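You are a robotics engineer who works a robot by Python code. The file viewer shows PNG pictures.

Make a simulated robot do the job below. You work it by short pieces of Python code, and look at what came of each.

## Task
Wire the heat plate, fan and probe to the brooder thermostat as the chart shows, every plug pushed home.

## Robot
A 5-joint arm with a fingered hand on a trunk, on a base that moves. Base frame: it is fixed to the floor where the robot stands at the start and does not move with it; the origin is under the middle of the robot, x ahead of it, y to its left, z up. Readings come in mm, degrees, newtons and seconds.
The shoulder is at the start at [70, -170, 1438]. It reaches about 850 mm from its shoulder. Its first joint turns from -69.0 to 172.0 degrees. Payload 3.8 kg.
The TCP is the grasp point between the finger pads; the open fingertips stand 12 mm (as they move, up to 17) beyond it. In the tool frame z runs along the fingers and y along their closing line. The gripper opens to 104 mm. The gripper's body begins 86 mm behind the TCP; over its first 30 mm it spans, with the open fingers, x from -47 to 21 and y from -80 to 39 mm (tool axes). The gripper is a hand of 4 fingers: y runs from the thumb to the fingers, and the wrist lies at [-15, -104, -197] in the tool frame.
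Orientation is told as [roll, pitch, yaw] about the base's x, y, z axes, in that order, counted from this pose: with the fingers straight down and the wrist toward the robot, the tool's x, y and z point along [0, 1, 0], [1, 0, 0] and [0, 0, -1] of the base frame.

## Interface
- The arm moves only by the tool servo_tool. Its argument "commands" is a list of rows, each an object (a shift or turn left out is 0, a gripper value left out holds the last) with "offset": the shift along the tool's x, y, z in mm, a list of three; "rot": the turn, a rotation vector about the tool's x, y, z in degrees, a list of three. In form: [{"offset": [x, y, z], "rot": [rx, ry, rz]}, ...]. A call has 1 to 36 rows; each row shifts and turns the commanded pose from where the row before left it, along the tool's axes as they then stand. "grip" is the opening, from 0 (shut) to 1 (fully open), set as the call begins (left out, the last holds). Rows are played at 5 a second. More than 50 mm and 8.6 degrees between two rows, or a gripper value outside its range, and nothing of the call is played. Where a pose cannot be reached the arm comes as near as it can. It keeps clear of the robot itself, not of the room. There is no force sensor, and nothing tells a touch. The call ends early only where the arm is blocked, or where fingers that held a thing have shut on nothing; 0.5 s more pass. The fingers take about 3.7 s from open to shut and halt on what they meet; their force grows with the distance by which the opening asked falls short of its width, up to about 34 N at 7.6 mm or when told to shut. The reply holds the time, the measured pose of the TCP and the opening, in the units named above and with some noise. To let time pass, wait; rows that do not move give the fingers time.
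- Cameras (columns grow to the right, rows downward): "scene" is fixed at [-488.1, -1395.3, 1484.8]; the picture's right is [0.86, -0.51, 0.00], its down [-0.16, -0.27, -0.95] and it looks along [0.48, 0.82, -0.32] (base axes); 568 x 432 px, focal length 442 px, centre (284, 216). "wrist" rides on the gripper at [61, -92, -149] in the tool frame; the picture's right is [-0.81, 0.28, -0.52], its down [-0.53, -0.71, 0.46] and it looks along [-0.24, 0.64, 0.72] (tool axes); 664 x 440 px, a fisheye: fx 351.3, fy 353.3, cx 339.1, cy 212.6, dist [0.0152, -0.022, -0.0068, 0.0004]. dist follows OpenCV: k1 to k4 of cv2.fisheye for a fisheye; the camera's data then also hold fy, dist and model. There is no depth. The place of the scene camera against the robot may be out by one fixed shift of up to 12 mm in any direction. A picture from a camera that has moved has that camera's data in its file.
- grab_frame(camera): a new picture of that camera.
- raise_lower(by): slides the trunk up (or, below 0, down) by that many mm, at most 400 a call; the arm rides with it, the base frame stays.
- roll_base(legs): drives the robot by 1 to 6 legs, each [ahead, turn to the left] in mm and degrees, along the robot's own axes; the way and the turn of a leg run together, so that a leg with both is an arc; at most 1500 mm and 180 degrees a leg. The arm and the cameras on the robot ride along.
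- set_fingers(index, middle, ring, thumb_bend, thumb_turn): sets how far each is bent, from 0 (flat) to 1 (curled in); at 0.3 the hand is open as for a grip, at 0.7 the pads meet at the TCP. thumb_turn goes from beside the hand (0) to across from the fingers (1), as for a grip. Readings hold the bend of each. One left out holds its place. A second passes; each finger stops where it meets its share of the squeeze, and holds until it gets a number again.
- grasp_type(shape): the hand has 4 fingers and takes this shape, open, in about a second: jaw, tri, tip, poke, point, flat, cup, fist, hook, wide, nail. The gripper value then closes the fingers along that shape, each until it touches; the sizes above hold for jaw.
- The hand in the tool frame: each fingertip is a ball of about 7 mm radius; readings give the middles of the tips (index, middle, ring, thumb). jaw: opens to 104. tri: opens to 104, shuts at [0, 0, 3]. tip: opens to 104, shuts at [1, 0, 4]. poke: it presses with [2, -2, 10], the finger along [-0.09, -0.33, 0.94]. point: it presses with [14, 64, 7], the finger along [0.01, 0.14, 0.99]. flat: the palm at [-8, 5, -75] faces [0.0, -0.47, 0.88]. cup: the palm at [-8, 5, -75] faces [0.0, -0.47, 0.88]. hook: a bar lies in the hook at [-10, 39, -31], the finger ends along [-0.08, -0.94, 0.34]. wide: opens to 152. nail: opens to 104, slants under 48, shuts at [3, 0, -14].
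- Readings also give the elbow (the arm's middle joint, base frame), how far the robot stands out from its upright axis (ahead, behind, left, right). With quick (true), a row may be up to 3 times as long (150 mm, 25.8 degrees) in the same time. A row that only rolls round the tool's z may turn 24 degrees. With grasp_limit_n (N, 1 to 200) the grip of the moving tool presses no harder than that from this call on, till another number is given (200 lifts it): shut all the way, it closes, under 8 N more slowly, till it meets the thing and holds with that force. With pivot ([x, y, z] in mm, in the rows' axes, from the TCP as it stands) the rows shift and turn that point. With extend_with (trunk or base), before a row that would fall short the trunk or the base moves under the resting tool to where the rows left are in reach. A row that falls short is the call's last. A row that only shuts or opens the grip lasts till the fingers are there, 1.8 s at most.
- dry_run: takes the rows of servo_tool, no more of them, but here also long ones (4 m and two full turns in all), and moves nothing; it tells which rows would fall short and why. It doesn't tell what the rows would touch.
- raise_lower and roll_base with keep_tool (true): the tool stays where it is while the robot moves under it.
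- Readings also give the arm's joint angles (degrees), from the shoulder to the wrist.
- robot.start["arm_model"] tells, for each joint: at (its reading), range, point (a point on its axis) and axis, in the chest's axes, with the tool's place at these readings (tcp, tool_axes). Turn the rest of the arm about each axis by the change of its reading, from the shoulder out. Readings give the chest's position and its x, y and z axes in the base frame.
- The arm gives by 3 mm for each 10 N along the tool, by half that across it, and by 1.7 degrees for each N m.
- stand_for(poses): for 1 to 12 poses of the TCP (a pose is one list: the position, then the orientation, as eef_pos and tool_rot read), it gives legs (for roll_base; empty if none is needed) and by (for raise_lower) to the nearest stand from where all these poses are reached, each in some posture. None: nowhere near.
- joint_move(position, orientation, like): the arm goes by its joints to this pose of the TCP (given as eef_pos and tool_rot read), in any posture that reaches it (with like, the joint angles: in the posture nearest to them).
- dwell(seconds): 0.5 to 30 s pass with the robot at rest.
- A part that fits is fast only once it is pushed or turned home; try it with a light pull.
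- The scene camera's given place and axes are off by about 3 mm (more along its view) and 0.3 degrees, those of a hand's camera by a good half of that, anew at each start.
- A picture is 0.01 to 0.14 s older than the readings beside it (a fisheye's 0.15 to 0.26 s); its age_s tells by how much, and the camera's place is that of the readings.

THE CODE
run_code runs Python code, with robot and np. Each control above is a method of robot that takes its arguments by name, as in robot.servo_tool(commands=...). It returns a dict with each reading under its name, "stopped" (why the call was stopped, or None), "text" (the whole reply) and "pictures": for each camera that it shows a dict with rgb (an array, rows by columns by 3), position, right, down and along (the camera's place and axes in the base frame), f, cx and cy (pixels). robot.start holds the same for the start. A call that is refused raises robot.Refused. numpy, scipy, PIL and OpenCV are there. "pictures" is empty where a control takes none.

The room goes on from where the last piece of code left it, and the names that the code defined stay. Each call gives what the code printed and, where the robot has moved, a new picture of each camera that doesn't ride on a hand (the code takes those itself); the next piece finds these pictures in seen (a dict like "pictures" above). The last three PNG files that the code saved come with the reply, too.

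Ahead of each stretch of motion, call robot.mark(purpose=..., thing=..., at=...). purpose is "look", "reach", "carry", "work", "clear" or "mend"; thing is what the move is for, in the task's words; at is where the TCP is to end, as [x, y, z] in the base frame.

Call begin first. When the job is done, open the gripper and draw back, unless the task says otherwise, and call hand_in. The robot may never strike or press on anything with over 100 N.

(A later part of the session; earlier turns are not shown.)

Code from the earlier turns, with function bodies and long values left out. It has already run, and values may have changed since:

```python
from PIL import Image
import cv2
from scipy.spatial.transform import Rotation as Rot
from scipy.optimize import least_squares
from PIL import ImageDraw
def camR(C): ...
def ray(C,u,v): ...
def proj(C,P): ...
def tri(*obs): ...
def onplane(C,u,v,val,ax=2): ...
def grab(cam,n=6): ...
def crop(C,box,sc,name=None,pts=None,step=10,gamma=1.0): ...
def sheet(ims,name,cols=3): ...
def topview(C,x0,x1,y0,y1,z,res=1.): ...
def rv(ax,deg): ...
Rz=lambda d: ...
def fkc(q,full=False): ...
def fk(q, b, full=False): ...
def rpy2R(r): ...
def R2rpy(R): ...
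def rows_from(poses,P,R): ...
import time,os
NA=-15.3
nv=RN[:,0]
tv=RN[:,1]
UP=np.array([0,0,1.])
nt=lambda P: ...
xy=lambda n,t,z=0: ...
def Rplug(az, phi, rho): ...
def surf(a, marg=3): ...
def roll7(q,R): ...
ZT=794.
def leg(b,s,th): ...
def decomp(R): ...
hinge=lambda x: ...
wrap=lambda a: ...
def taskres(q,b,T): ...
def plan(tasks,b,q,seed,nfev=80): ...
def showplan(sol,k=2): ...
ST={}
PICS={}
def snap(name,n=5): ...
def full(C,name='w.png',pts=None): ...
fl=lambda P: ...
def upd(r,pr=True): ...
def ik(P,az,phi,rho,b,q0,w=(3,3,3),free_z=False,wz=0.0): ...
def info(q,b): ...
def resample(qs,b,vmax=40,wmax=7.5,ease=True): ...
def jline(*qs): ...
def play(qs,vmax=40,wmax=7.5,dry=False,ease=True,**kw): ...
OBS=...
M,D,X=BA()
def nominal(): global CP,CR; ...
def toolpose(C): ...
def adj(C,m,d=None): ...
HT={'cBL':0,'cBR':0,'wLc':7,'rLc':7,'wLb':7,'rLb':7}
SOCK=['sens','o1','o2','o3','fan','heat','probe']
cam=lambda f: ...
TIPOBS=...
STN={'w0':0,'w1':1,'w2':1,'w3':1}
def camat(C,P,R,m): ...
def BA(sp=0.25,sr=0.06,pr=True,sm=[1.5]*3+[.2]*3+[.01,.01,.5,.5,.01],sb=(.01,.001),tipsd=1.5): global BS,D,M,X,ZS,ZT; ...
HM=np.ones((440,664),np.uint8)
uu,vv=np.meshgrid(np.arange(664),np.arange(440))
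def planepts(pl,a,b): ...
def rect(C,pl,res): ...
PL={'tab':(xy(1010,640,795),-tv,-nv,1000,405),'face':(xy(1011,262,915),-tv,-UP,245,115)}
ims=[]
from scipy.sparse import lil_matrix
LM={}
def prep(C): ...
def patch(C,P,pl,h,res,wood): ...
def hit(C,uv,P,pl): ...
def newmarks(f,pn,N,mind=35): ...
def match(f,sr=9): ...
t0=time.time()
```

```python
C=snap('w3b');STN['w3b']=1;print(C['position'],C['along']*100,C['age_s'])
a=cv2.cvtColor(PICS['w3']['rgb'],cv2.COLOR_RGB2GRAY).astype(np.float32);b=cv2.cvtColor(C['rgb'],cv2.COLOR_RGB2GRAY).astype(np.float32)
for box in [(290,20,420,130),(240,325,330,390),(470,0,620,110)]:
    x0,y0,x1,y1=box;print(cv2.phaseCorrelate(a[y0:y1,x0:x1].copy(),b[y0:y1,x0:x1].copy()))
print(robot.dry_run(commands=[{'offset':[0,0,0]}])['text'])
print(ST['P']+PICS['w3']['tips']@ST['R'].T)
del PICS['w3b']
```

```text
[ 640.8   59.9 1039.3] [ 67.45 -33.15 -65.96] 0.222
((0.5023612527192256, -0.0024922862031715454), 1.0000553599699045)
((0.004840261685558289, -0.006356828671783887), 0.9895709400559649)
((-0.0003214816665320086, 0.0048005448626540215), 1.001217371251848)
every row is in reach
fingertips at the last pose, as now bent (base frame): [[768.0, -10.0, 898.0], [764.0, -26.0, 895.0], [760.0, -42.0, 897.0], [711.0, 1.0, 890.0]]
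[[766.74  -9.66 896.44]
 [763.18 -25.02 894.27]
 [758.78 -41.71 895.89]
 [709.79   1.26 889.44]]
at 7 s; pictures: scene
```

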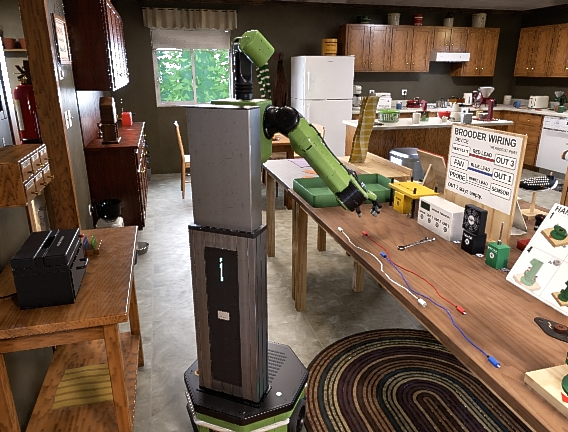

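```python
r=upd(robot.dwell(seconds=0.5));C=snap('w4');STN['w4']=1
b=cv2.cvtColor(C['rgb'],cv2.COLOR_RGB2GRAY).astype(np.float32)
for box in [(290,20,418,130),(240,325,330,390),(470,0,620,110)]:
    x0,y0,x1,y1=box;print(cv2.phaseCorrelate(a[y0:y1,x0:x1].copy(),b[y0:y1,x0:x1].copy()))
LOOSE={'w3':20,'w1':4,'w2':4,'w0':2}
def BA(sp=0.3,sr=0.06,pr=(),tipsd=4.):
    global M,D,X,ZT,ZS
    for C in PICS.values(): C['tp']=toolpose(C)
    fr=list(OBS);cnt={}
    for f in fr:
        for n in OBS[f]: cnt[n]=cnt.get(n,0)+1
    names=[n for n in sorted(cnt) if cnt[n]>1 or (n in HT and n not in LM) or n in SOCK];X0=[]
    for n in names:
        ob=[(PICS[f],*OBS[f][n]) for f in fr if n in OBS[f]]
        X0.append(X[n] if n in X else LM[n]['P'] if n in LM else onplane(*ob[-1],ZT+HT.get(n,44)) if (n in HT or n in SOCK) else tri(*ob)[0])
    idx={f:[n for n in OBS[f] if n in names] for f in fr};ii={f:[names.index(n) for n in idx[f]] for f in fr};uv={f:np.array([OBS[f][n] for n in idx[f]]) for f in fr}
    sg={f:np.array([[.12 if n in SOCK else .25 if n in LM else .5] for n in idx[f]]) for f in fr};i1=8;i2=i1+6*len(fr)
    SD=np.array([np.array([sp]*3+[sr]*3)*LOOSE.get(f,1) for f in fr])
    ih=[i for i,n in enumerate(names) if n in HT];hh=np.array([HT[names[i]] for i in ih]);hs=np.array([.15 if names[i] in LM else .5 for i in ih]);isk=[i for i,n in enumerate(names) if n in SOCK]
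    def res(x,ret=False):
        m=x[:6];D=x[i1:i2].reshape(-1,6);X=x[i2:].reshape(-1,3);r=[];o={}
        for i,f in enumerate(fr):
            if not idx[f]: continue
            e=np.atleast_2d(proj(adj(PICS[f],m,D[i]),X[ii[f]]))-uv[f];r.append((e/sg[f]).ravel())
            if ret: o[f]=dict(zip(idx[f],e.round(1).tolist()))
        et=proj(camat(PICS['w0'],np.zeros(3),np.eye(3),m),[t for t,_ in TIPOBS])-[u for _,u in TIPOBS]
        if ret: return m,dict(zip(fr,D)),dict(zip(names,X)),o,et
        return np.r_[np.concatenate(r),(X[ih,2]-x[6]-hh)/hs,(X[isk,2]-x[7])/.3,(D/SD).ravel(),m/([1.5]*3+[.2]*3),et.ravel()/tipsd]
    x0=np.r_[M[:6],ZT,ZS,np.ravel([D.get(f,np.zeros(6)) for f in fr]),np.ravel(X0)]
    J=lil_matrix((len(res(x0)),len(x0)),dtype=int);k=0
    for i,f in enumerate(fr):
        for j in ii[f]: J[k:k+2,:6]=1;J[k:k+2,i1+6*i:i1+6*i+6]=1;J[k:k+2,i2+3*j:i2+3*j+3]=1;k+=2
    for j in ih: J[k,6]=1;J[k,i2+3*j+2]=1;k+=1
    for j in isk: J[k,7]=1;J[k,i2+3*j+2]=1;k+=1
    for j in range(i1,i2): J[k,j]=1;k+=1
    J[k:,:6]=1
    from scipy.optimize._numdiff import approx_derivative,group_columns
    G=group_columns(J.tocsc());x=x0
    for it in range(7):
        r=res(x);A=approx_derivative(res,x,method='2-point',abs_step=1e-4,f0=r,sparsity=(J.tocsc(),G)).toarray();w=1/(1+(r/3)**2)
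        H=A.T@(A*w[:,None])+1e-9*np.eye(len(x));x=x-np.linalg.solve(H,A.T@(w*r))
    r=res(x);M,D,X,o,et=res(x,True);sd=np.sqrt(np.diag(np.linalg.inv(H)));ZT,ZS=x[6:8]
    print('chi2',round(r@r),'dof',len(r)-len(x),'mount',M,'ZT,ZS',x[6:8],'sd',sd[:8],'tips',et.mean(0),'last D',D[fr[-1]])
    for n in names:
        if n in pr: print(' ',n,nt(X[n]),[o[f][n] for f in o if n in o[f]][-7:])
print(match('w4'));BA(pr=SOCK+['rLc']);print(D)
```

```text
t 7.8 stop: None | nt [712.97 187.58 896.5 ] az,phi,rho [88.7  9.  -7.8] w 43.1 q [-20.3  46.4 122.7 -76.8  84.5] base [ 153.19  104.73 1307.95] 53.7 trunk 179.0 | err [-0.51 -0.1  -1.05] [-0.1   0.07 -0.01]
((3.5383922383317596, -7.147468446343893), 0.6661741656561693)
((0.027442559486139828, -0.12023565213493725), 0.4995168877236637)
((1.9998853174951279, -6.190017682084857), 0.745677712334527)
34
chi2 42 dof 189 mount [-1.17 -0.16 -0.39  0.    0.08  0.01] ZT,ZS [800.73 845.81] sd [0.77 0.81 1.22 0.11 0.09 0.11 1.52 1.53] tips [ 0.46 -0.39] last D [-0.04  0.06  0.04  0.02  0.01 -0.02]
  fan [1013.02  -98.3   845.81] [[0.0, -0.0]]
  heat [1012.35  445.28  845.81] [[0.0, -0.0]]
  o1 [1011.93  166.19  845.88] [[0.0, 0.0], [-0.0, 0.0], [-0.0, 0.0]]
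  o2 [1012.34  106.16  845.83] [[0.0, 0.0], [-0.0, -0.0]]
  o3 [1012.51   46.38  845.73] [[-0.0, -0.0], [0.1, 0.0]]
  rLc [708.51 179.46 807.96] [[0.5, 0.4], [-0.1, -0.1], [0.2, 0.2], [-0.1, -0.9]]
  sens [1012.16  226.    845.81] [[-0.1, 0.1], [0.1, -0.0], [-0.0, -0.0]]
{'w0': array([-0.06, -0.08,  0.06, -0.01, -0.01,  0.07]), 'w1': array([ 0.2 , -0.36, -0.28, -0.03, -0.15,  0.05]), 'w3': array([ 3.58, -2.98,  4.56, -0.18, -0.93,  0.5 ]), 'w2': array([ 0.58, -0.24, -0.82, -0.03, -0.09, -0.05]), 'w4': array([-0.04,  0.06,  0.04,  0.02,  0.01, -0.02])}
at 8 s; pictures: scene
```

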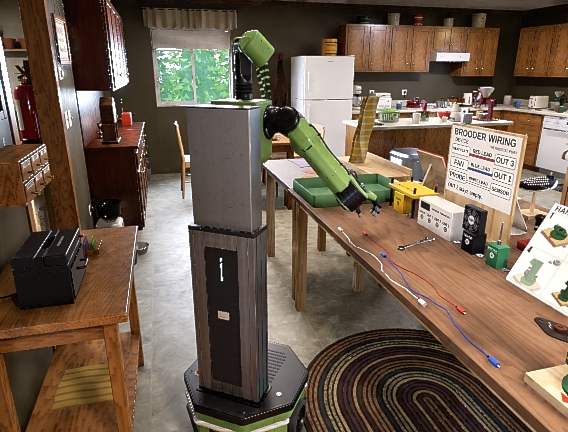

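```python
from scipy.ndimage import map_coordinates
DIM={'r':[7.,30.,2.75,9.5],'b':[7.,30.,2.75,9.5],'w':[7.,30.,1.75,14.]}
def unit(v): v=np.array(v,float);return v/np.linalg.norm(v)
def outline(C,F,p,dim):
    # F: centre of the body's front face; returns 3D points, outward directions, part names
    R,L,r,l=dim;v=C['position']-F;e2=unit(v-(v@p)*p);e1=np.cross(p,e2);dist=v@e2;P=[];N=[];K=[]
    for sg,nm in ((1,'A'),(-1,'B')):
        for rad,ss,k in ((R,np.linspace(-L+2,-1.5,14),'side'),(r,np.linspace(2.5,l-1.5,7),'pin')):
            n=e2*rad/dist+sg*e1*np.sqrt(1-(rad/dist)**2)
            for s in ss: P.append(F+p*s+n*rad);N.append(n);K.append(k+nm)
    for s,sg,rad,k,an in ((0,1,R,'front',[-70,-60,-50,-40,-32,32,40,50,60,70]),(-L,-1,R,'rear',[-70,-62,-55,-48,48,55,62,70]),(l,1,r*.7,'tip',[-25,0,25])):
        far=np.sign((v-p*s)@p*sg)
        for a in np.radians(an): P.append(F+p*s+rad*(-far*e2*np.cos(a)+e1*np.sin(a)));N.append(p*sg);K.append(k)
    return np.array(P),np.array(N),np.array(K)
def edges(C,P,N,w=2.5):
    u=proj(C,P);n=proj(C,P+N*.5)-u;n/=np.linalg.norm(n,axis=1)[:,None];s=np.arange(-w-.5,w+.51,.125)
    q=u[:,None]+n[:,None]*s[None,:,None];im=C['rgb'].astype(float)
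    pr=np.stack([map_coordinates(im[...,c],[q[...,1],q[...,0]],order=3) for c in range(3)],-1)
    g=np.linalg.norm(pr[:,8:]-pr[:,:-8],axis=2);ss=s[4:-4];k=g.argmax(1);ok=(k>0)&(k<len(ss)-1)&(g.max(1)>10)
    ww=hinge(g-.6*g.max(1)[:,None])*(np.abs(ss[None]-ss[k][:,None])<1.3);off=(ww*ss).sum(1)/(ww.sum(1)+1e-9)
    return u+n*off[:,None],n,ok
def dirv(az,el): a,e=np.radians([az,el]);return np.array([np.cos(a)*np.cos(e),np.sin(a)*np.cos(e),np.sin(e)])
def fitplug(Cs,x0,sd,dim,parts=None,dimsd=1e-3,its=(3.5,2.5,2,1.5),skip=None):
    # x: F(3), az, el in the cameras' frame
    x0=np.r_[x0,dim];sd=np.r_[sd,np.ones(4)*dimsd];x=x0.copy()
    for w in its:
        E=[]
        for C in Cs:
            P,N,K=outline(C,x[:3],dirv(*x[3:5]),x[5:]);e,n,ok=edges(C,P,N,w)
            if parts: ok&=np.isin(K,parts)
            if skip is not None: ok&=~skip(e,K,(P-x[:3])@dirv(*x[3:5]))
            E.append((e,n,ok))
        def res(x):
            return np.r_[np.concatenate([((proj(C,outline(C,x[:3],dirv(*x[3:5]),x[5:])[0])-e)*n).sum(1)[ok]/.4 for C,(e,n,ok) in zip(Cs,E)]),(x-x0)/sd]
        s=least_squares(res,x,loss='soft_l1',x_scale=np.minimum(sd,1));x=s.x
    return x,E,np.sqrt(np.mean(s.fun[:-9]**2))*.4
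def showplug(C,x,E=None,sc=10,h=45):
    P=outline(C,x[:3],dirv(*x[3:5]),x[5:])[0];c=proj(C,x[:3]-8*dirv(*x[3:5]));x0,y0=int(c[0]-h),int(c[1]-h)
    im=crop(C,(x0,y0,x0+2*h,y0+2*h),sc,pts=proj(C,P),step=5);d=ImageDraw.Draw(im)
    if E is not None:
        for p in E[0][E[2]]: X_,Y_=(p[0]+.5-x0)*sc,(p[1]+.5-y0)*sc;d.ellipse([X_-1,Y_-1,X_+1,Y_+1],fill=(255,0,255))
    return im
Cs=[cam('w4'),cam('w3')]
xp,E,rms=fitplug(Cs,np.r_[X['rLc']+15*tv,NA+89,0],[5,5,.1,10,.1],DIM['r'],dimsd=2);print(nt(xp[:3]),xp[3]-NA,xp[4:],rms)
Cw=[cam('w3'),cam('w2'),cam('w4')]
xw,Ew,rms=fitplug(Cw,np.r_[X['wLc']+15*tv,NA+89,0],[5,5,.1,10,.1],DIM['w'],dimsd=2);print(nt(xw[:3]),xw[3]-NA,xw[4:],rms)
sheet([showplug(Cs[0],xp,E[0],8),showplug(Cw[2],xw,Ew[2],8)],'a.png')
C=cam('w3')
for n,p in [('hBL',(160.7,55)),('hBR',(211.5,76.8)),('leg',(256.5,91)),('legL',(137,37))]: print(n,nt(onplane(C,*p,ZT)))
crop(cam('w4'),(120,0,340,110),6,'b.png',pts=proj(cam('w4'),[xy(1012,t,z) for t in range(300,580,15) for z in (ZT,ZT+45,ZT+100,ZT+115)]))
```

```text
[708.94 192.67 807.96] 88.61964326096361 [-0.01  6.56 27.06  1.81 10.01] 0.4296741527133729
[622.4  264.81 807.66] 89.68862371386788 [-0.01  6.99 27.89  1.27 13.84] 0.27672699513144544
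hBL [1016.56  492.32  800.73]
hBR [1018.51  401.82  800.73]
leg [1036.01  336.51  800.73]
legL [1039.44  561.    800.73]
at 8 s; pictures: a.png, b.png
```

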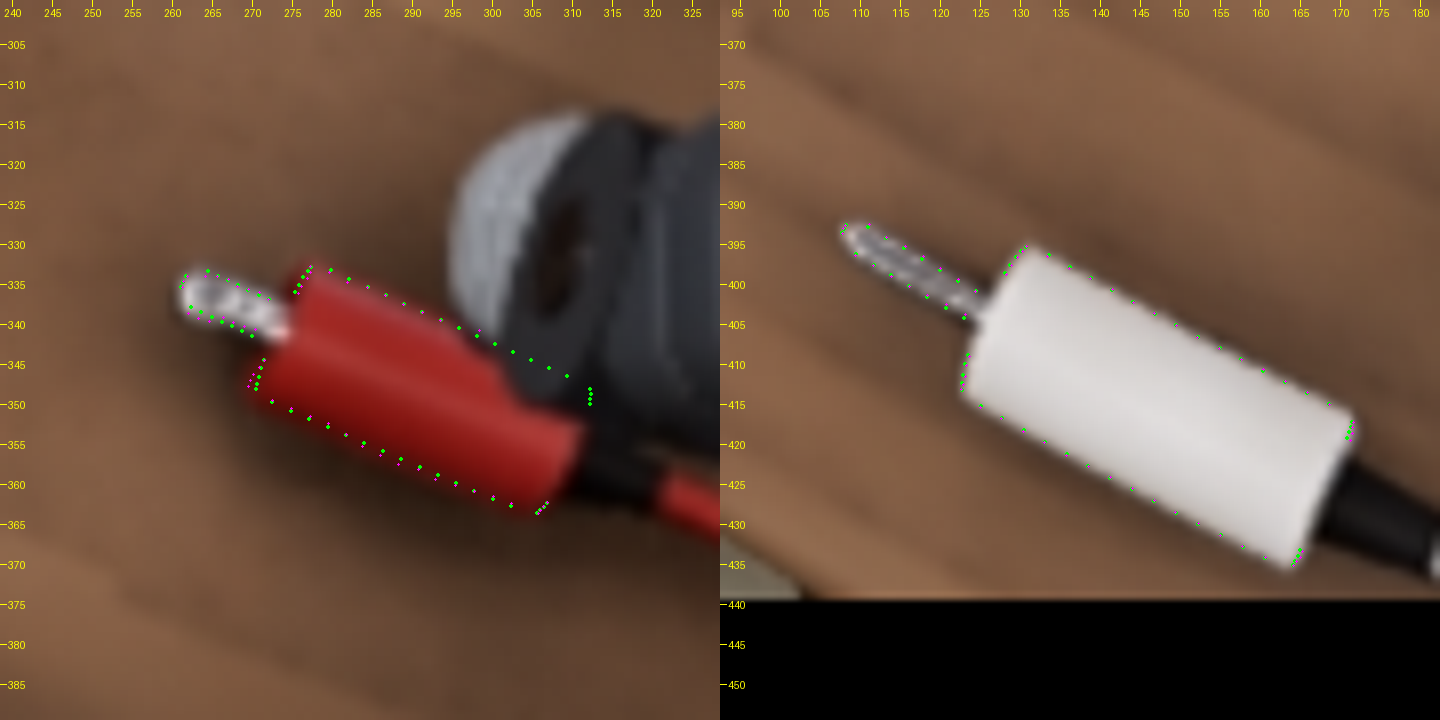

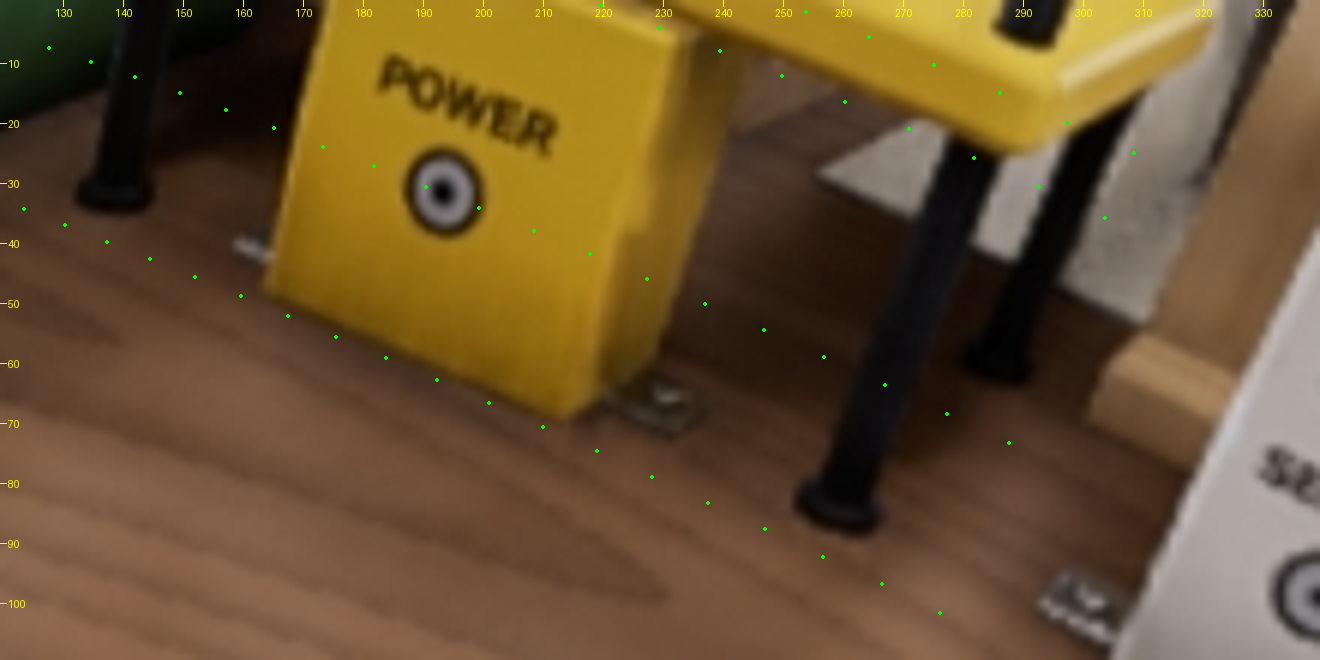

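```python
DIM={'r':[6.9,27.8,2.5,9.8],'b':[6.9,27.8,2.5,9.8],'w':[7.,28.,1.5,14.]}
def play(qs,vmax=40,wmax=7.5,dry=False,ease=True,rest=2,**kw):
    b=ST['b'];qq=resample(qs,b,vmax,wmax,ease)
    rows=rows_from([fk(q,b) for q in qq],*fk(qs[0],b))+[{'offset':[0,0,0]}]*rest
    d=robot.dry_run(commands=rows)
    if dry or 'every row is in reach' not in d['text']:
        print(len(rows),'rows DRY:',d['text']);return None
    r=upd(robot.servo_tool(commands=rows,**kw));print('  rows',len(rows),'miss nt',nt(ST['P']-fk(qq[-1],b)[0]));return r
def graspP(F,az,phi=8,s=16.5,h=12.):
    p=dirv(az,0);P=F-p*s;P[2]=ZT+h;return P
def cline(P1,ori1,w,n=8):
    P0=ST['P'];o0=np.array(decomp(fk(ST['q'],ST['b'])[1]));qs=[ST['q']];do=np.array(ori1)-o0;do[0]=wrap(do[0])
    for s in np.linspace(0,1,n+1)[1:]: qs.append(ik(P0+(P1-P0)*s,*(o0+do*s),ST['b'],qs[-1],w))
    return qs
G=graspP(xp[:3],xp[3]);qs=cline(G,[xp[3]-NA,8,-3],(3,2,1));print(info(qs[-1],ST['b']))
robot.mark(purpose='reach',thing='red lead, plug for the heat plate',at=fl(G))
r=play(qs,vmax=22,grip=0.28);print(r['fingertips'])
snap('w5');print(match('w5'));BA()
C=cam('w5');full(C)
x5,E,rms=fitplug([C],xp[:5],[3,3,.1,5,.1],DIM['r'],parts=['sideA','sideB','front','tip']);print(nt(x5[:3]),x5[3]-NA,rms,'in tool',C['Rt'].T@(x5[:3]-C['Pt']))
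showplug(C,x5,E[0],8,60).save('a.png')
```

```text
q [-19.42  38.09 109.15 -66.16  78.34] nt [708.54 176.18 812.74] ori [88.65  8.05 -1.98] elbow [ 464. -112. 1046.]
t 9.3 stop: None | nt [709.96 174.73 814.1 ] az,phi,rho [88.8  8.4 -2.3] w 26.9 q [-19.9  38.7 109.1 -65.4  78.9] base [ 152.82  105.48 1308.84] 53.7 trunk 179.0 | err [-0.36  0.71 -0.26] [ 0.17 -0.04 -0.03]
  rows 7 miss nt [ 1.42 -1.44  1.36]
[[5.9, 20.0, 3.8], [-11.1, 21.6, 4.4], [-27.3, 21.4, -0.1], [0.4, -22.6, 3.0]]
22
chi2 51 dof 233 mount [-1.06 -0.22 -0.4  -0.    0.11 -0.02] ZT,ZS [800.7  845.94] sd [0.75 0.8  1.18 0.1  0.08 0.11 1.41 1.45] tips [ 0.46 -0.41] last D [ 0.05  0.15 -0.02  0.    0.    0.02]
[708.76 192.6  807.94] 87.76318318258666 0.5253446491040213 in tool [16.75 -2.12  8.16]
at 9 s; pictures: scene, w.png, a.png
```

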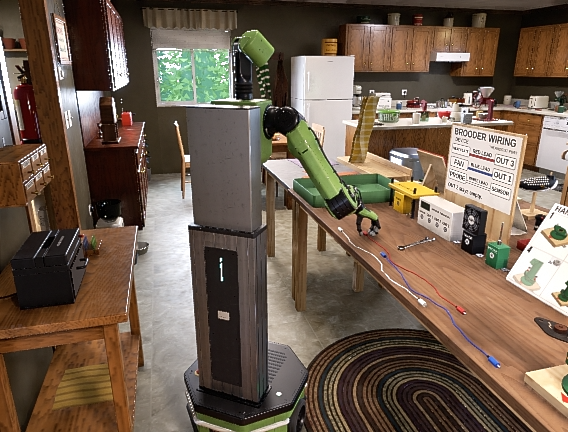

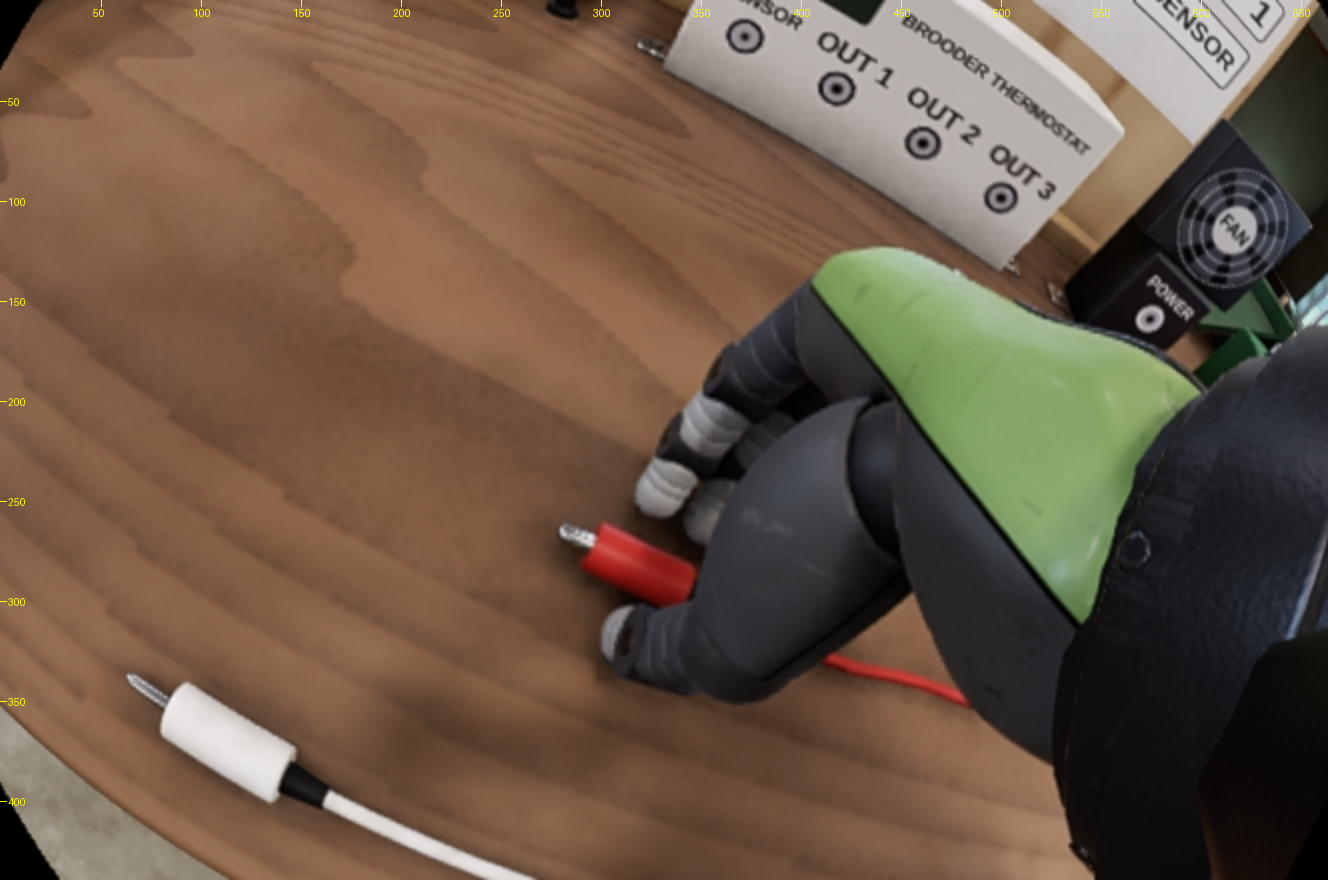

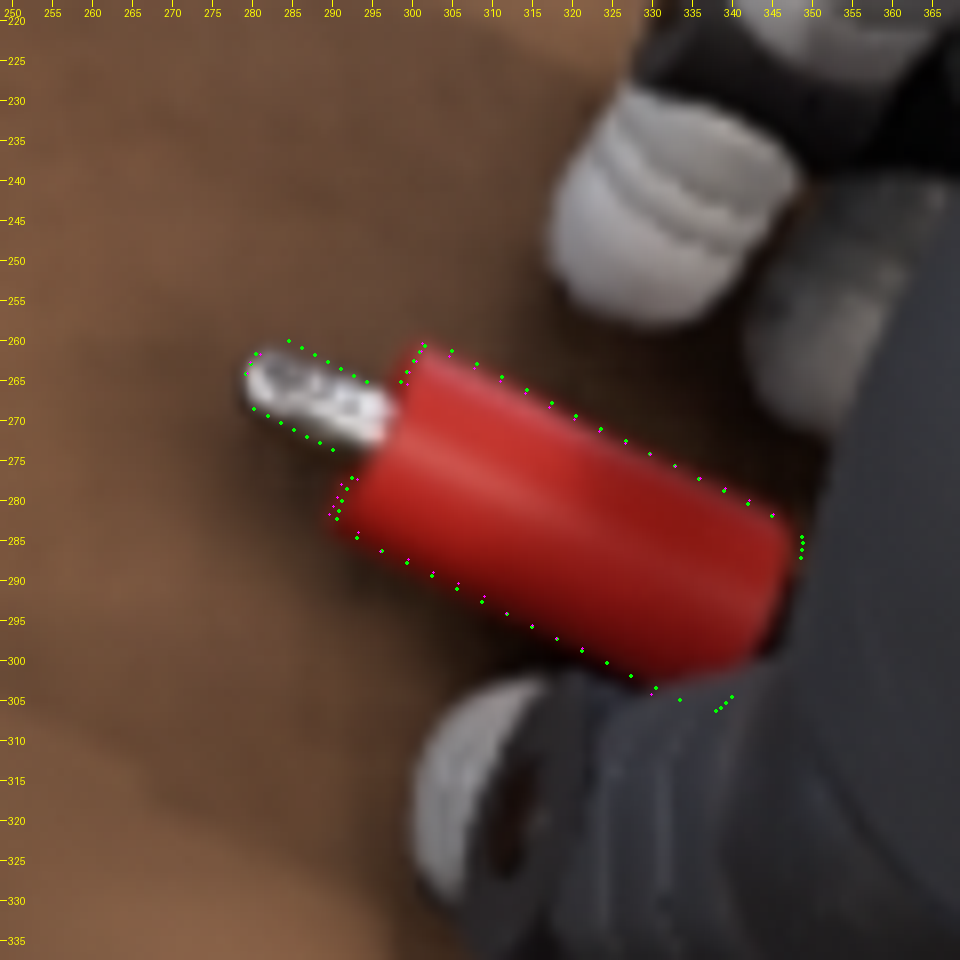

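```python
KEY='fingertips at the last pose, as now bent (base frame)'
def cmdpose(n=10):
    rg=np.random.default_rng(1);A=[];B=[];tips=np.array(ST['r']['fingertips'])
    offs=[rg.uniform(-.6,.6,3) for i in range(n)]+[np.array(o,float) for o in ([1500,0,0],[0,1500,0],[-1500,-1500,0])]
    for o in offs:
        B+=list(robot.dry_run(commands=[{'offset':o.tolist()}])[KEY]);A+=list(tips+o)
    A=np.array(A);B=np.array(B);R=Rot.align_vectors(B-B.mean(0),A-A.mean(0))[0].as_matrix()
    return B.mean(0)-R@A.mean(0),R
t0=time.time();Pc,Rc=cmdpose();print(nt(Pc),np.array(decomp(Rc)),time.time()-t0);print(nt(C['Pt']),np.array(decomp(C['Rt'])))
print(ST['r']['text'])
```

```text
[710.27 175.96 813.29] [88.74  8.07 -2.02] 1.9435904026031494
[710.3  174.81 813.66] [88.85  8.34 -2.3 ]
t: 9.3
eef_pos: [730.9, -18.8, 814.1]
tool_rot: [8.4, -2.3, -16.5]
gripper_width: 26.9
shape: jaw
bend: [0.59, 0.59, 0.59, 0.59, 1.0]
fingertips: [[5.9, 20.0, 3.8], [-11.1, 21.6, 4.4], [-27.3, 21.4, -0.1], [0.4, -22.6, 3.0]]
joint angles: [-19.9, 38.7, 0.0, 109.1, 0.0, -65.4, 78.9]
elbow: [419.2, -237.0, 1050.8]
joints allow a turn about the tool's z of: [0.0, 0.0]
trunk travel left (down, up): [-761.0, 179.0]
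robot x, y, heading: [177.3, 63.0, 38.3]
stands out: [422.0, 272.0, 309.0, 476.0]
chest position: [175.6, 60.7, 1309.1]
chest axes: [[0.7836, 0.6213, 0.0002], [-0.6213, 0.7836, 0.0], [-0.0001, -0.0001, 1.0]]
at 9 s; pictures: scene
```

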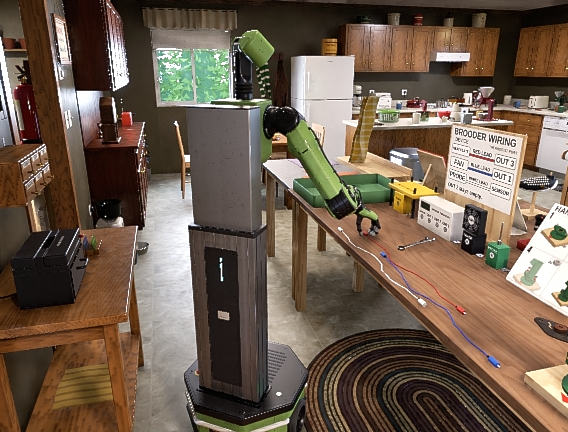

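```python
def nudge(d,w=(3,2,1),dori=(0,0,0),**kw):
    o=np.array(decomp(fk(ST['q'],ST['b'])[1]))+dori
    return play(cline(ST['P']+d,o,w,4),**kw)
nudge(xy(-1.6,1.2,-1.2),rest=0)
r=upd(robot.servo_tool(commands=[{'offset':[0,0,0]}],grip=0));print(r['text'])
snap('w6');print(match('w6'));BA()
C=cam('w6')
x6,E,rms=fitplug([C],x5[:5],[3,3,.1,5,.1],DIM['r'],parts=['sideA','sideB','front','tip'],skip=lambda e,K,s:(s<-9));print(nt(x6[:3]),x6[3]-NA,rms,'in tool',C['Rt'].T@(x6[:3]-C['Pt']))
showplug(C,x6,E[0],8,60).save('a.png')
```

```text
t 10.0 stop: None | nt [707.9  177.69 813.2 ] az,phi,rho [88.8  8.3 -2. ] w 28.1 q [-19.5  38.1 109.1 -65.7  78.3] base [ 152.54  105.58 1308.56] 53.7 trunk 179.0 | err [-0.5   0.99 -0.54] [ 0.05  0.05 -0.11]
  rows 1 miss nt [-0.45  1.76  0.3 ]
t 11.9 stop: None | nt [708.47 175.98 813.1 ] az,phi,rho [88.8  8.  -2. ] w 4.2 q [-19.4  38.1 109.3 -66.2  78.1] base [ 153.27  104.03 1307.5 ] 53.7 trunk 179.0 | err [-0.11 -0.7  -1.5 ] [ 0.02  0.05 -0.09]
t: 11.9
eef_pos: [729.8, -17.2, 813.1]
tool_rot: [8.0, -2.0, -16.5]
gripper_width: 4.2
shape: jaw
bend: [0.65, 0.68, 0.71, 0.68, 1.0]
fingertips: [[6.0, 11.9, 5.3], [-9.9, 10.6, 3.0], [-26.3, 3.0, 0.5], [2.2, -10.5, 3.6]]
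joint angles: [-19.4, 38.1, 0.0, 109.3, 0.0, -66.2, 78.1]
elbow: [417.0, -230.1, 1046.9]
joints allow a turn about the tool's z of: [0.0, 0.0]
trunk travel left (down, up): [-761.0, 179.0]
robot x, y, heading: [177.3, 63.0, 38.3]
stands out: [417.0, 272.0, 309.0, 463.0]
chest position: [175.4, 60.6, 1309.0]
chest axes: [[0.7837, 0.6212, 0.0004], [-0.6212, 0.7837, 0.0], [-0.0003, -0.0002, 1.0]]
21
chi2 98 dof 275 mount [-0.98 -0.42 -0.66 -0.02  0.08 -0.02] ZT,ZS [800.35 845.63] sd [0.74 0.8  1.17 0.1  0.08 0.1  1.4  1.44] tips [ 0.59 -0.58] last D [ 0.34  1.06  0.59  0.26 -0.07  0.  ]
[709.54 192.38 807.93] 82.99271024654038 0.32457867057887557 in tool [14.44  1.28  8.19]
at 12 s; pictures: scene, a.png
```

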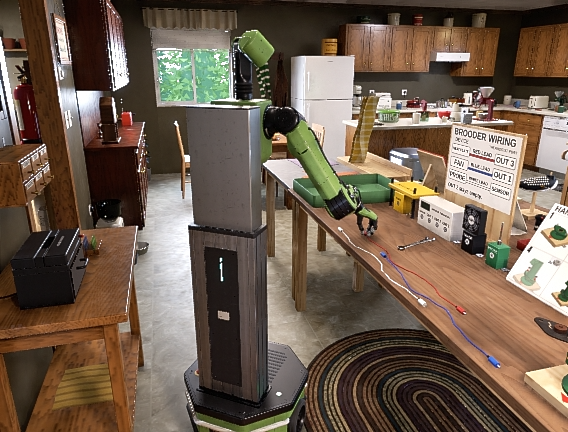

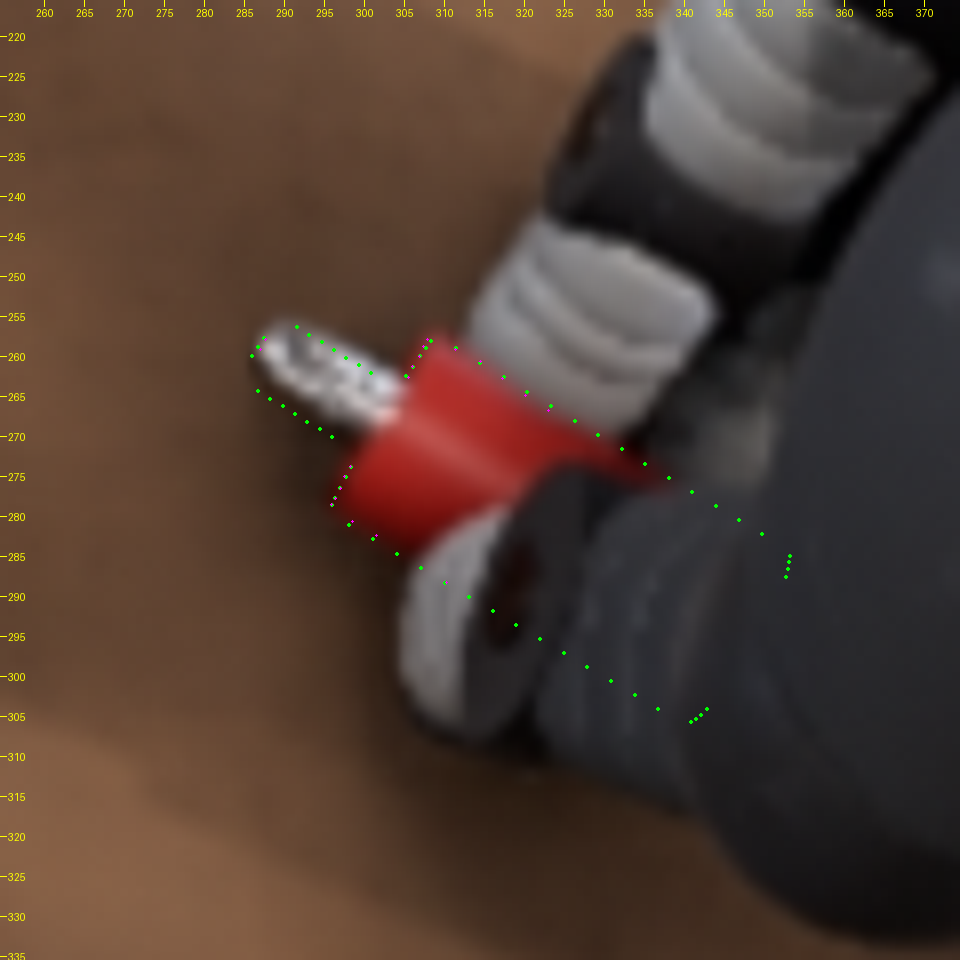

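```python
robot.mark(purpose='carry',thing='red lead, plug for the heat plate',at=fl(xy(995,445,850)))
qs=cline(ST['P']+xy(10,15,100),[86,8,-3],(3,1,.5));print(info(qs[-1],ST['b']))
r=play(qs,vmax=20);print(r['fingertips'],r['bend'])
snap('w7');print(match('w7'));BA()
C=cam('w7');full(C)
toolcam=lambda f: camat(PICS[f],np.zeros(3),np.eye(3),M)
def tipring(C):
    pts=[]
    for t in C['tips']:
        v=unit(t-C['position']);e1=unit(np.cross(v,[1,0,0]));e2=np.cross(v,e1)
        pts+=[t+7*(np.cos(a)*e1+np.sin(a)*e2) for a in np.linspace(0,6.28,24)]
    return proj(C,pts)
sheet([crop(toolcam(f),(275,230,365,320),8,pts=tipring(toolcam(f)),step=5) for f in ['w6','w7']],'a.png')
```

```text
q [-16.14  45.11 123.89 -83.82  82.44] nt [718.47 190.99 913.1 ] ori [85.95  7.69 -8.19] elbow [ 502. -113. 1069.]
t 13.2 stop: stopped in row 6: the held thing left the tool; the commanded pose is now the measured one | nt [717.74 189.09 884.6 ] az,phi,rho [86.6  7.8 -6.2] w 0.0 q [-17.3  43.2 120.  -79.   81.7] base [ 154.01  105.26 1306.89] 53.7 trunk 179.0 | err [ 0.33  0.08 -2.11] [0.   0.12 0.06]
  rows 9 miss nt [ -0.73  -1.89 -28.5 ]
[[6.6, 6.2, 4.6], [-11.5, 4.1, 2.6], [-28.4, 2.6, 0.6], [0.4, -2.2, 1.8]] [0.7, 0.71, 0.71, 0.7, 1.0]
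2
chi2 1583 dof 279 mount [-1.06 -0.62 -1.09 -0.06  0.08  0.01] ZT,ZS [800.71 845.93] sd [0.75 0.8  1.17 0.1  0.08 0.1  1.4  1.44] tips [ 0.22 -0.97] last D [-0.58  0.55 -0.19  0.01  0.03  0.06]
at 13 s; pictures: scene, w.png, a.png
```

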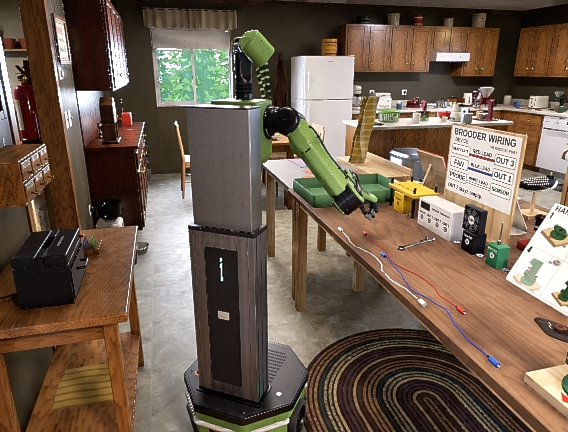

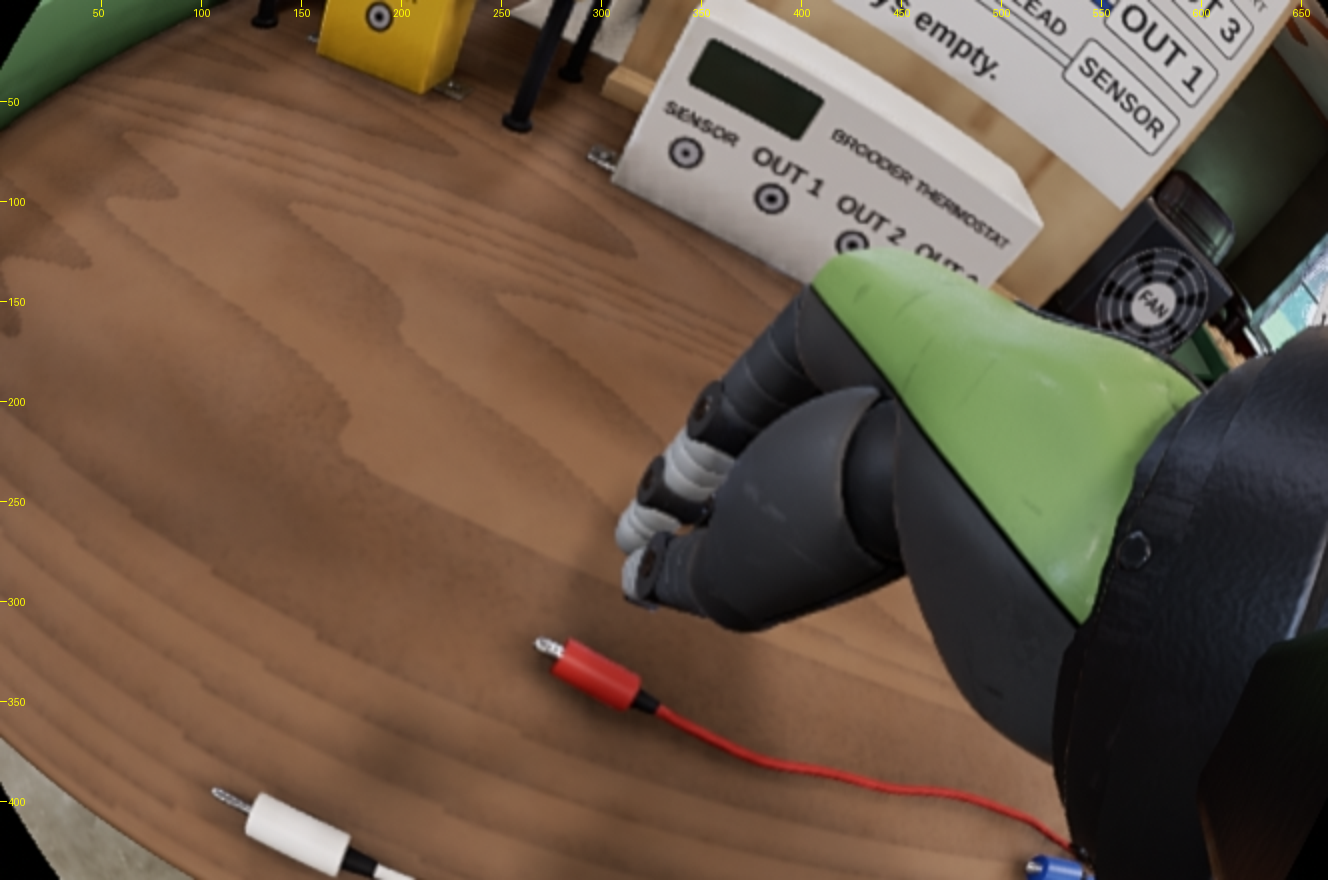

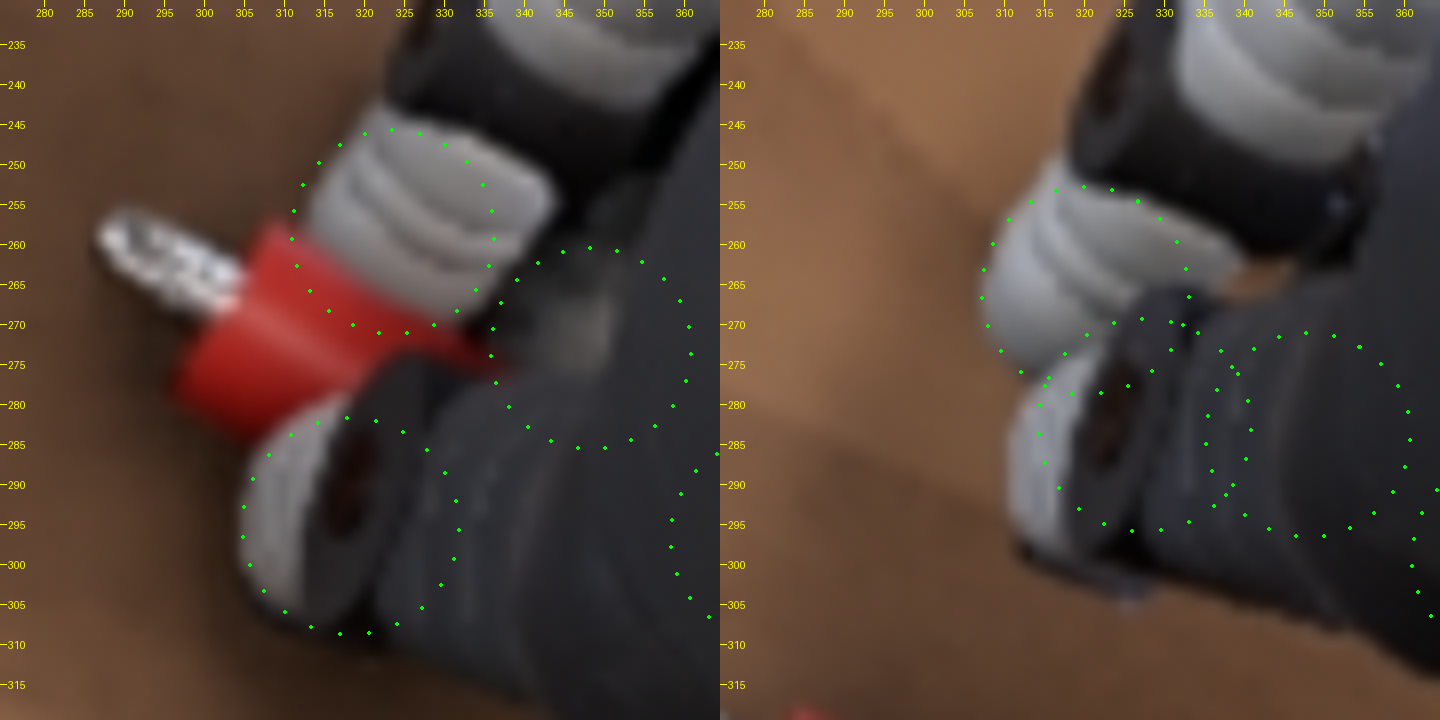

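```python
LOOSE['w6']=6;del OBS['w7']
robot.mark(purpose='mend',thing='red lead, plug for the heat plate',at=fl(G))
r=upd(robot.grasp_type(shape='nail'));print(r['fingertips'],r['bend'])
r=upd(robot.servo_tool(commands=[{'offset':[0,0,0]}]*2,grip=0.25));print(r['text'])
snap('w8');print(match('w8'));BA()
C=cam('w8');full(C,pts=tipring(toolcam('w8')))
S=grab('scene');crop(S,(335,175,405,245),14,'a.png',pts=proj(S,ST['P']+np.array(r['fingertips'])@ST['R'].T))
```

```text
t 14.1 stop: None | nt [717.89 188.93 884.5 ] az,phi,rho [86.6  7.8 -6.2] w 97.3 q [-17.4  43.2 120.  -79.   81.7] base [ 154.6   105.68 1307.36] 53.7 trunk 179.0 | err [ 1.11  0.54 -1.64] [0.06 0.04 0.06]
[[0.9, 53.3, 4.3], [-8.6, -5.5, -44.1], [-25.1, -8.2, -53.4], [0.0, -57.6, 1.7]] [0.33, 0.92, 0.94, 0.32, 0.98]
t 16.4 stop: None | nt [717.86 189.02 884.4 ] az,phi,rho [86.6  7.8 -6.2] w 26.4 q [-17.4  43.2 120.  -78.9  81.7] base [ 154.53  105.41 1307.16] 53.7 trunk 179.0 | err [ 0.97  0.3  -1.84] [ 0.    0.08 -0.  ]
t: 16.4
eef_pos: [742.3, -7.1, 884.4]
tool_rot: [7.8, -6.2, -18.7]
gripper_width: 26.4
shape: nail
bend: [0.71, 0.93, 0.95, 0.5, 1.0]
fingertips: [[2.2, 20.1, -14.0], [-9.4, -3.5, -46.7], [-25.1, -7.3, -54.6], [2.4, -20.5, -15.5]]
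joint angles: [-17.4, 43.2, 0.0, 120.0, 0.0, -78.9, 81.7]
elbow: [447.1, -238.0, 1062.0]
joints allow a turn about the tool's z of: [0.0, 0.0]
trunk travel left (down, up): [-761.0, 179.0]
robot x, y, heading: [177.3, 63.0, 38.3]
stands out: [436.0, 272.0, 309.0, 479.0]
chest position: [175.9, 60.6, 1309.0]
chest axes: [[0.7836, 0.6213, 0.0], [-0.6213, 0.7836, 0.0002], [0.0002, -0.0002, 1.0]]
31
chi2 63 dof 337 mount [-1.22 -0.07 -0.38 -0.03  0.11 -0.01] ZT,ZS [800.25 845.48] sd [0.74 0.78 1.16 0.1  0.08 0.1  1.38 1.42] tips [ 0.14 -0.47] last D [-0.37 -0.02  0.3   0.02 -0.05 -0.02]
at 16 s; pictures: scene, w.png, a.png
```

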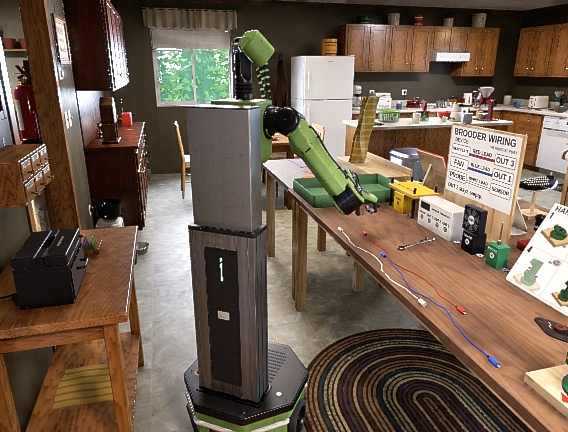

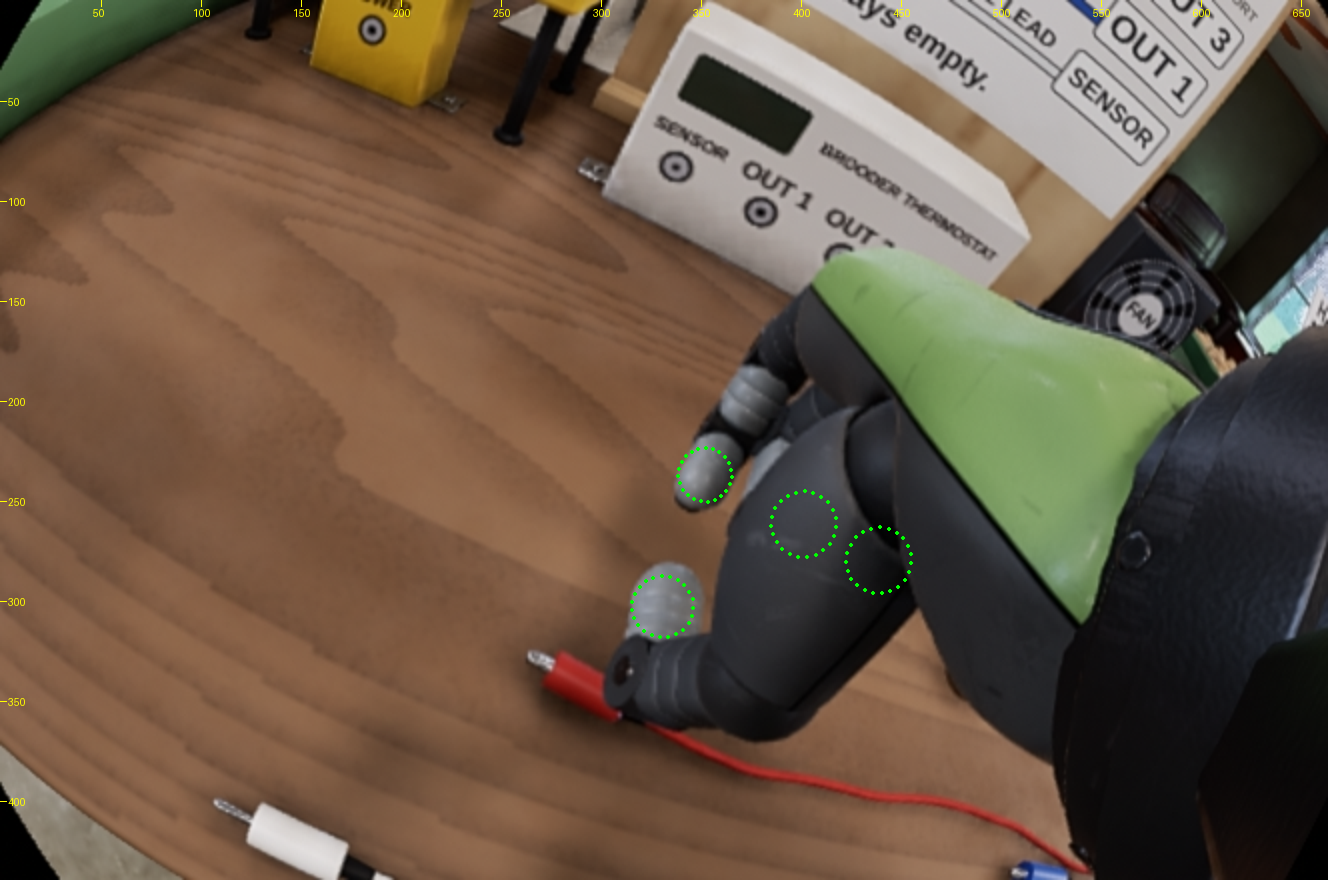

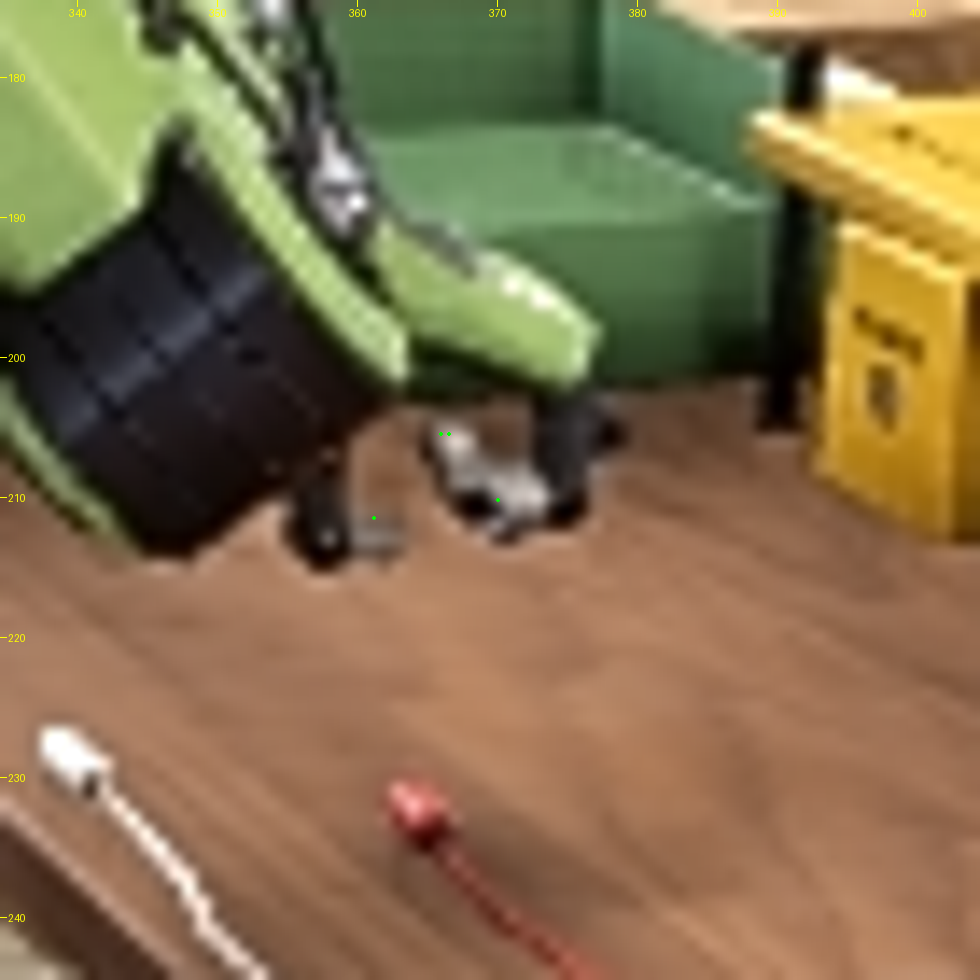

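```python
C=cam('w8');F=onplane(C,275.5,334.5,ZT+7)
x8,E,rms=fitplug([C],np.r_[F,NA+80,0],[3,3,.1,5,.1],DIM['r'],parts=['sideA','sideB','front','tip'],skip=lambda e,K,s:(e[:,0]>300));print(nt(x8[:3]),x8[3]-NA,rms)
im1=showplug(C,x8,E[0],8,45)
PINCH=np.array([2.5,0,-14.5])
def graspP(F,az,phi=6,rho=0,s=15.5,h=7.5):
    P=F-dirv(az,0)*s;P[2]=ZT+h;return P-Rplug(az,phi,rho)@PINCH
def play(qs,vmax=40,wmax=7.5,dry=False,ease=True,rest=2,fromcmd=False,**kw):
    b=ST['b'];qq=resample(qs,b,vmax,wmax,ease)
    rows=rows_from([fk(q,b) for q in qq],*(cmdpose() if fromcmd else fk(qs[0],b)))+[{'offset':[0,0,0]}]*rest
    d=robot.dry_run(commands=rows)
    if dry or 'every row is in reach' not in d['text']:
        print(len(rows),'rows DRY:',d['text']);return None
    r=upd(robot.servo_tool(commands=rows,**kw));print('  rows',len(rows),'miss nt',nt(ST['P']-fk(qq[-1],b)[0]));return r
G=graspP(x8[:3],x8[3]);qs=cline(G,[x8[3]-NA,6,0],(3,2,1));print(info(qs[-1],ST['b']))
xz=ik(G,x8[3]-NA,6,0,ST['b'],qs[-1],free_z=True);print(xz)
im1.save('a.png')
```

```text
[711.57 193.94 807.25] 81.63330596925691 0.3268014882952981
q [-14.72  33.9  104.79 -72.06  78.3 ] nt [709.18 177.64 793.07] ori [81.69  6.11  1.79] elbow [ 460.  -85. 1027.]
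[ -15.61   36.34  110.32  -76.54   79.89 1278.34]
at 16 s; pictures: a.png
```

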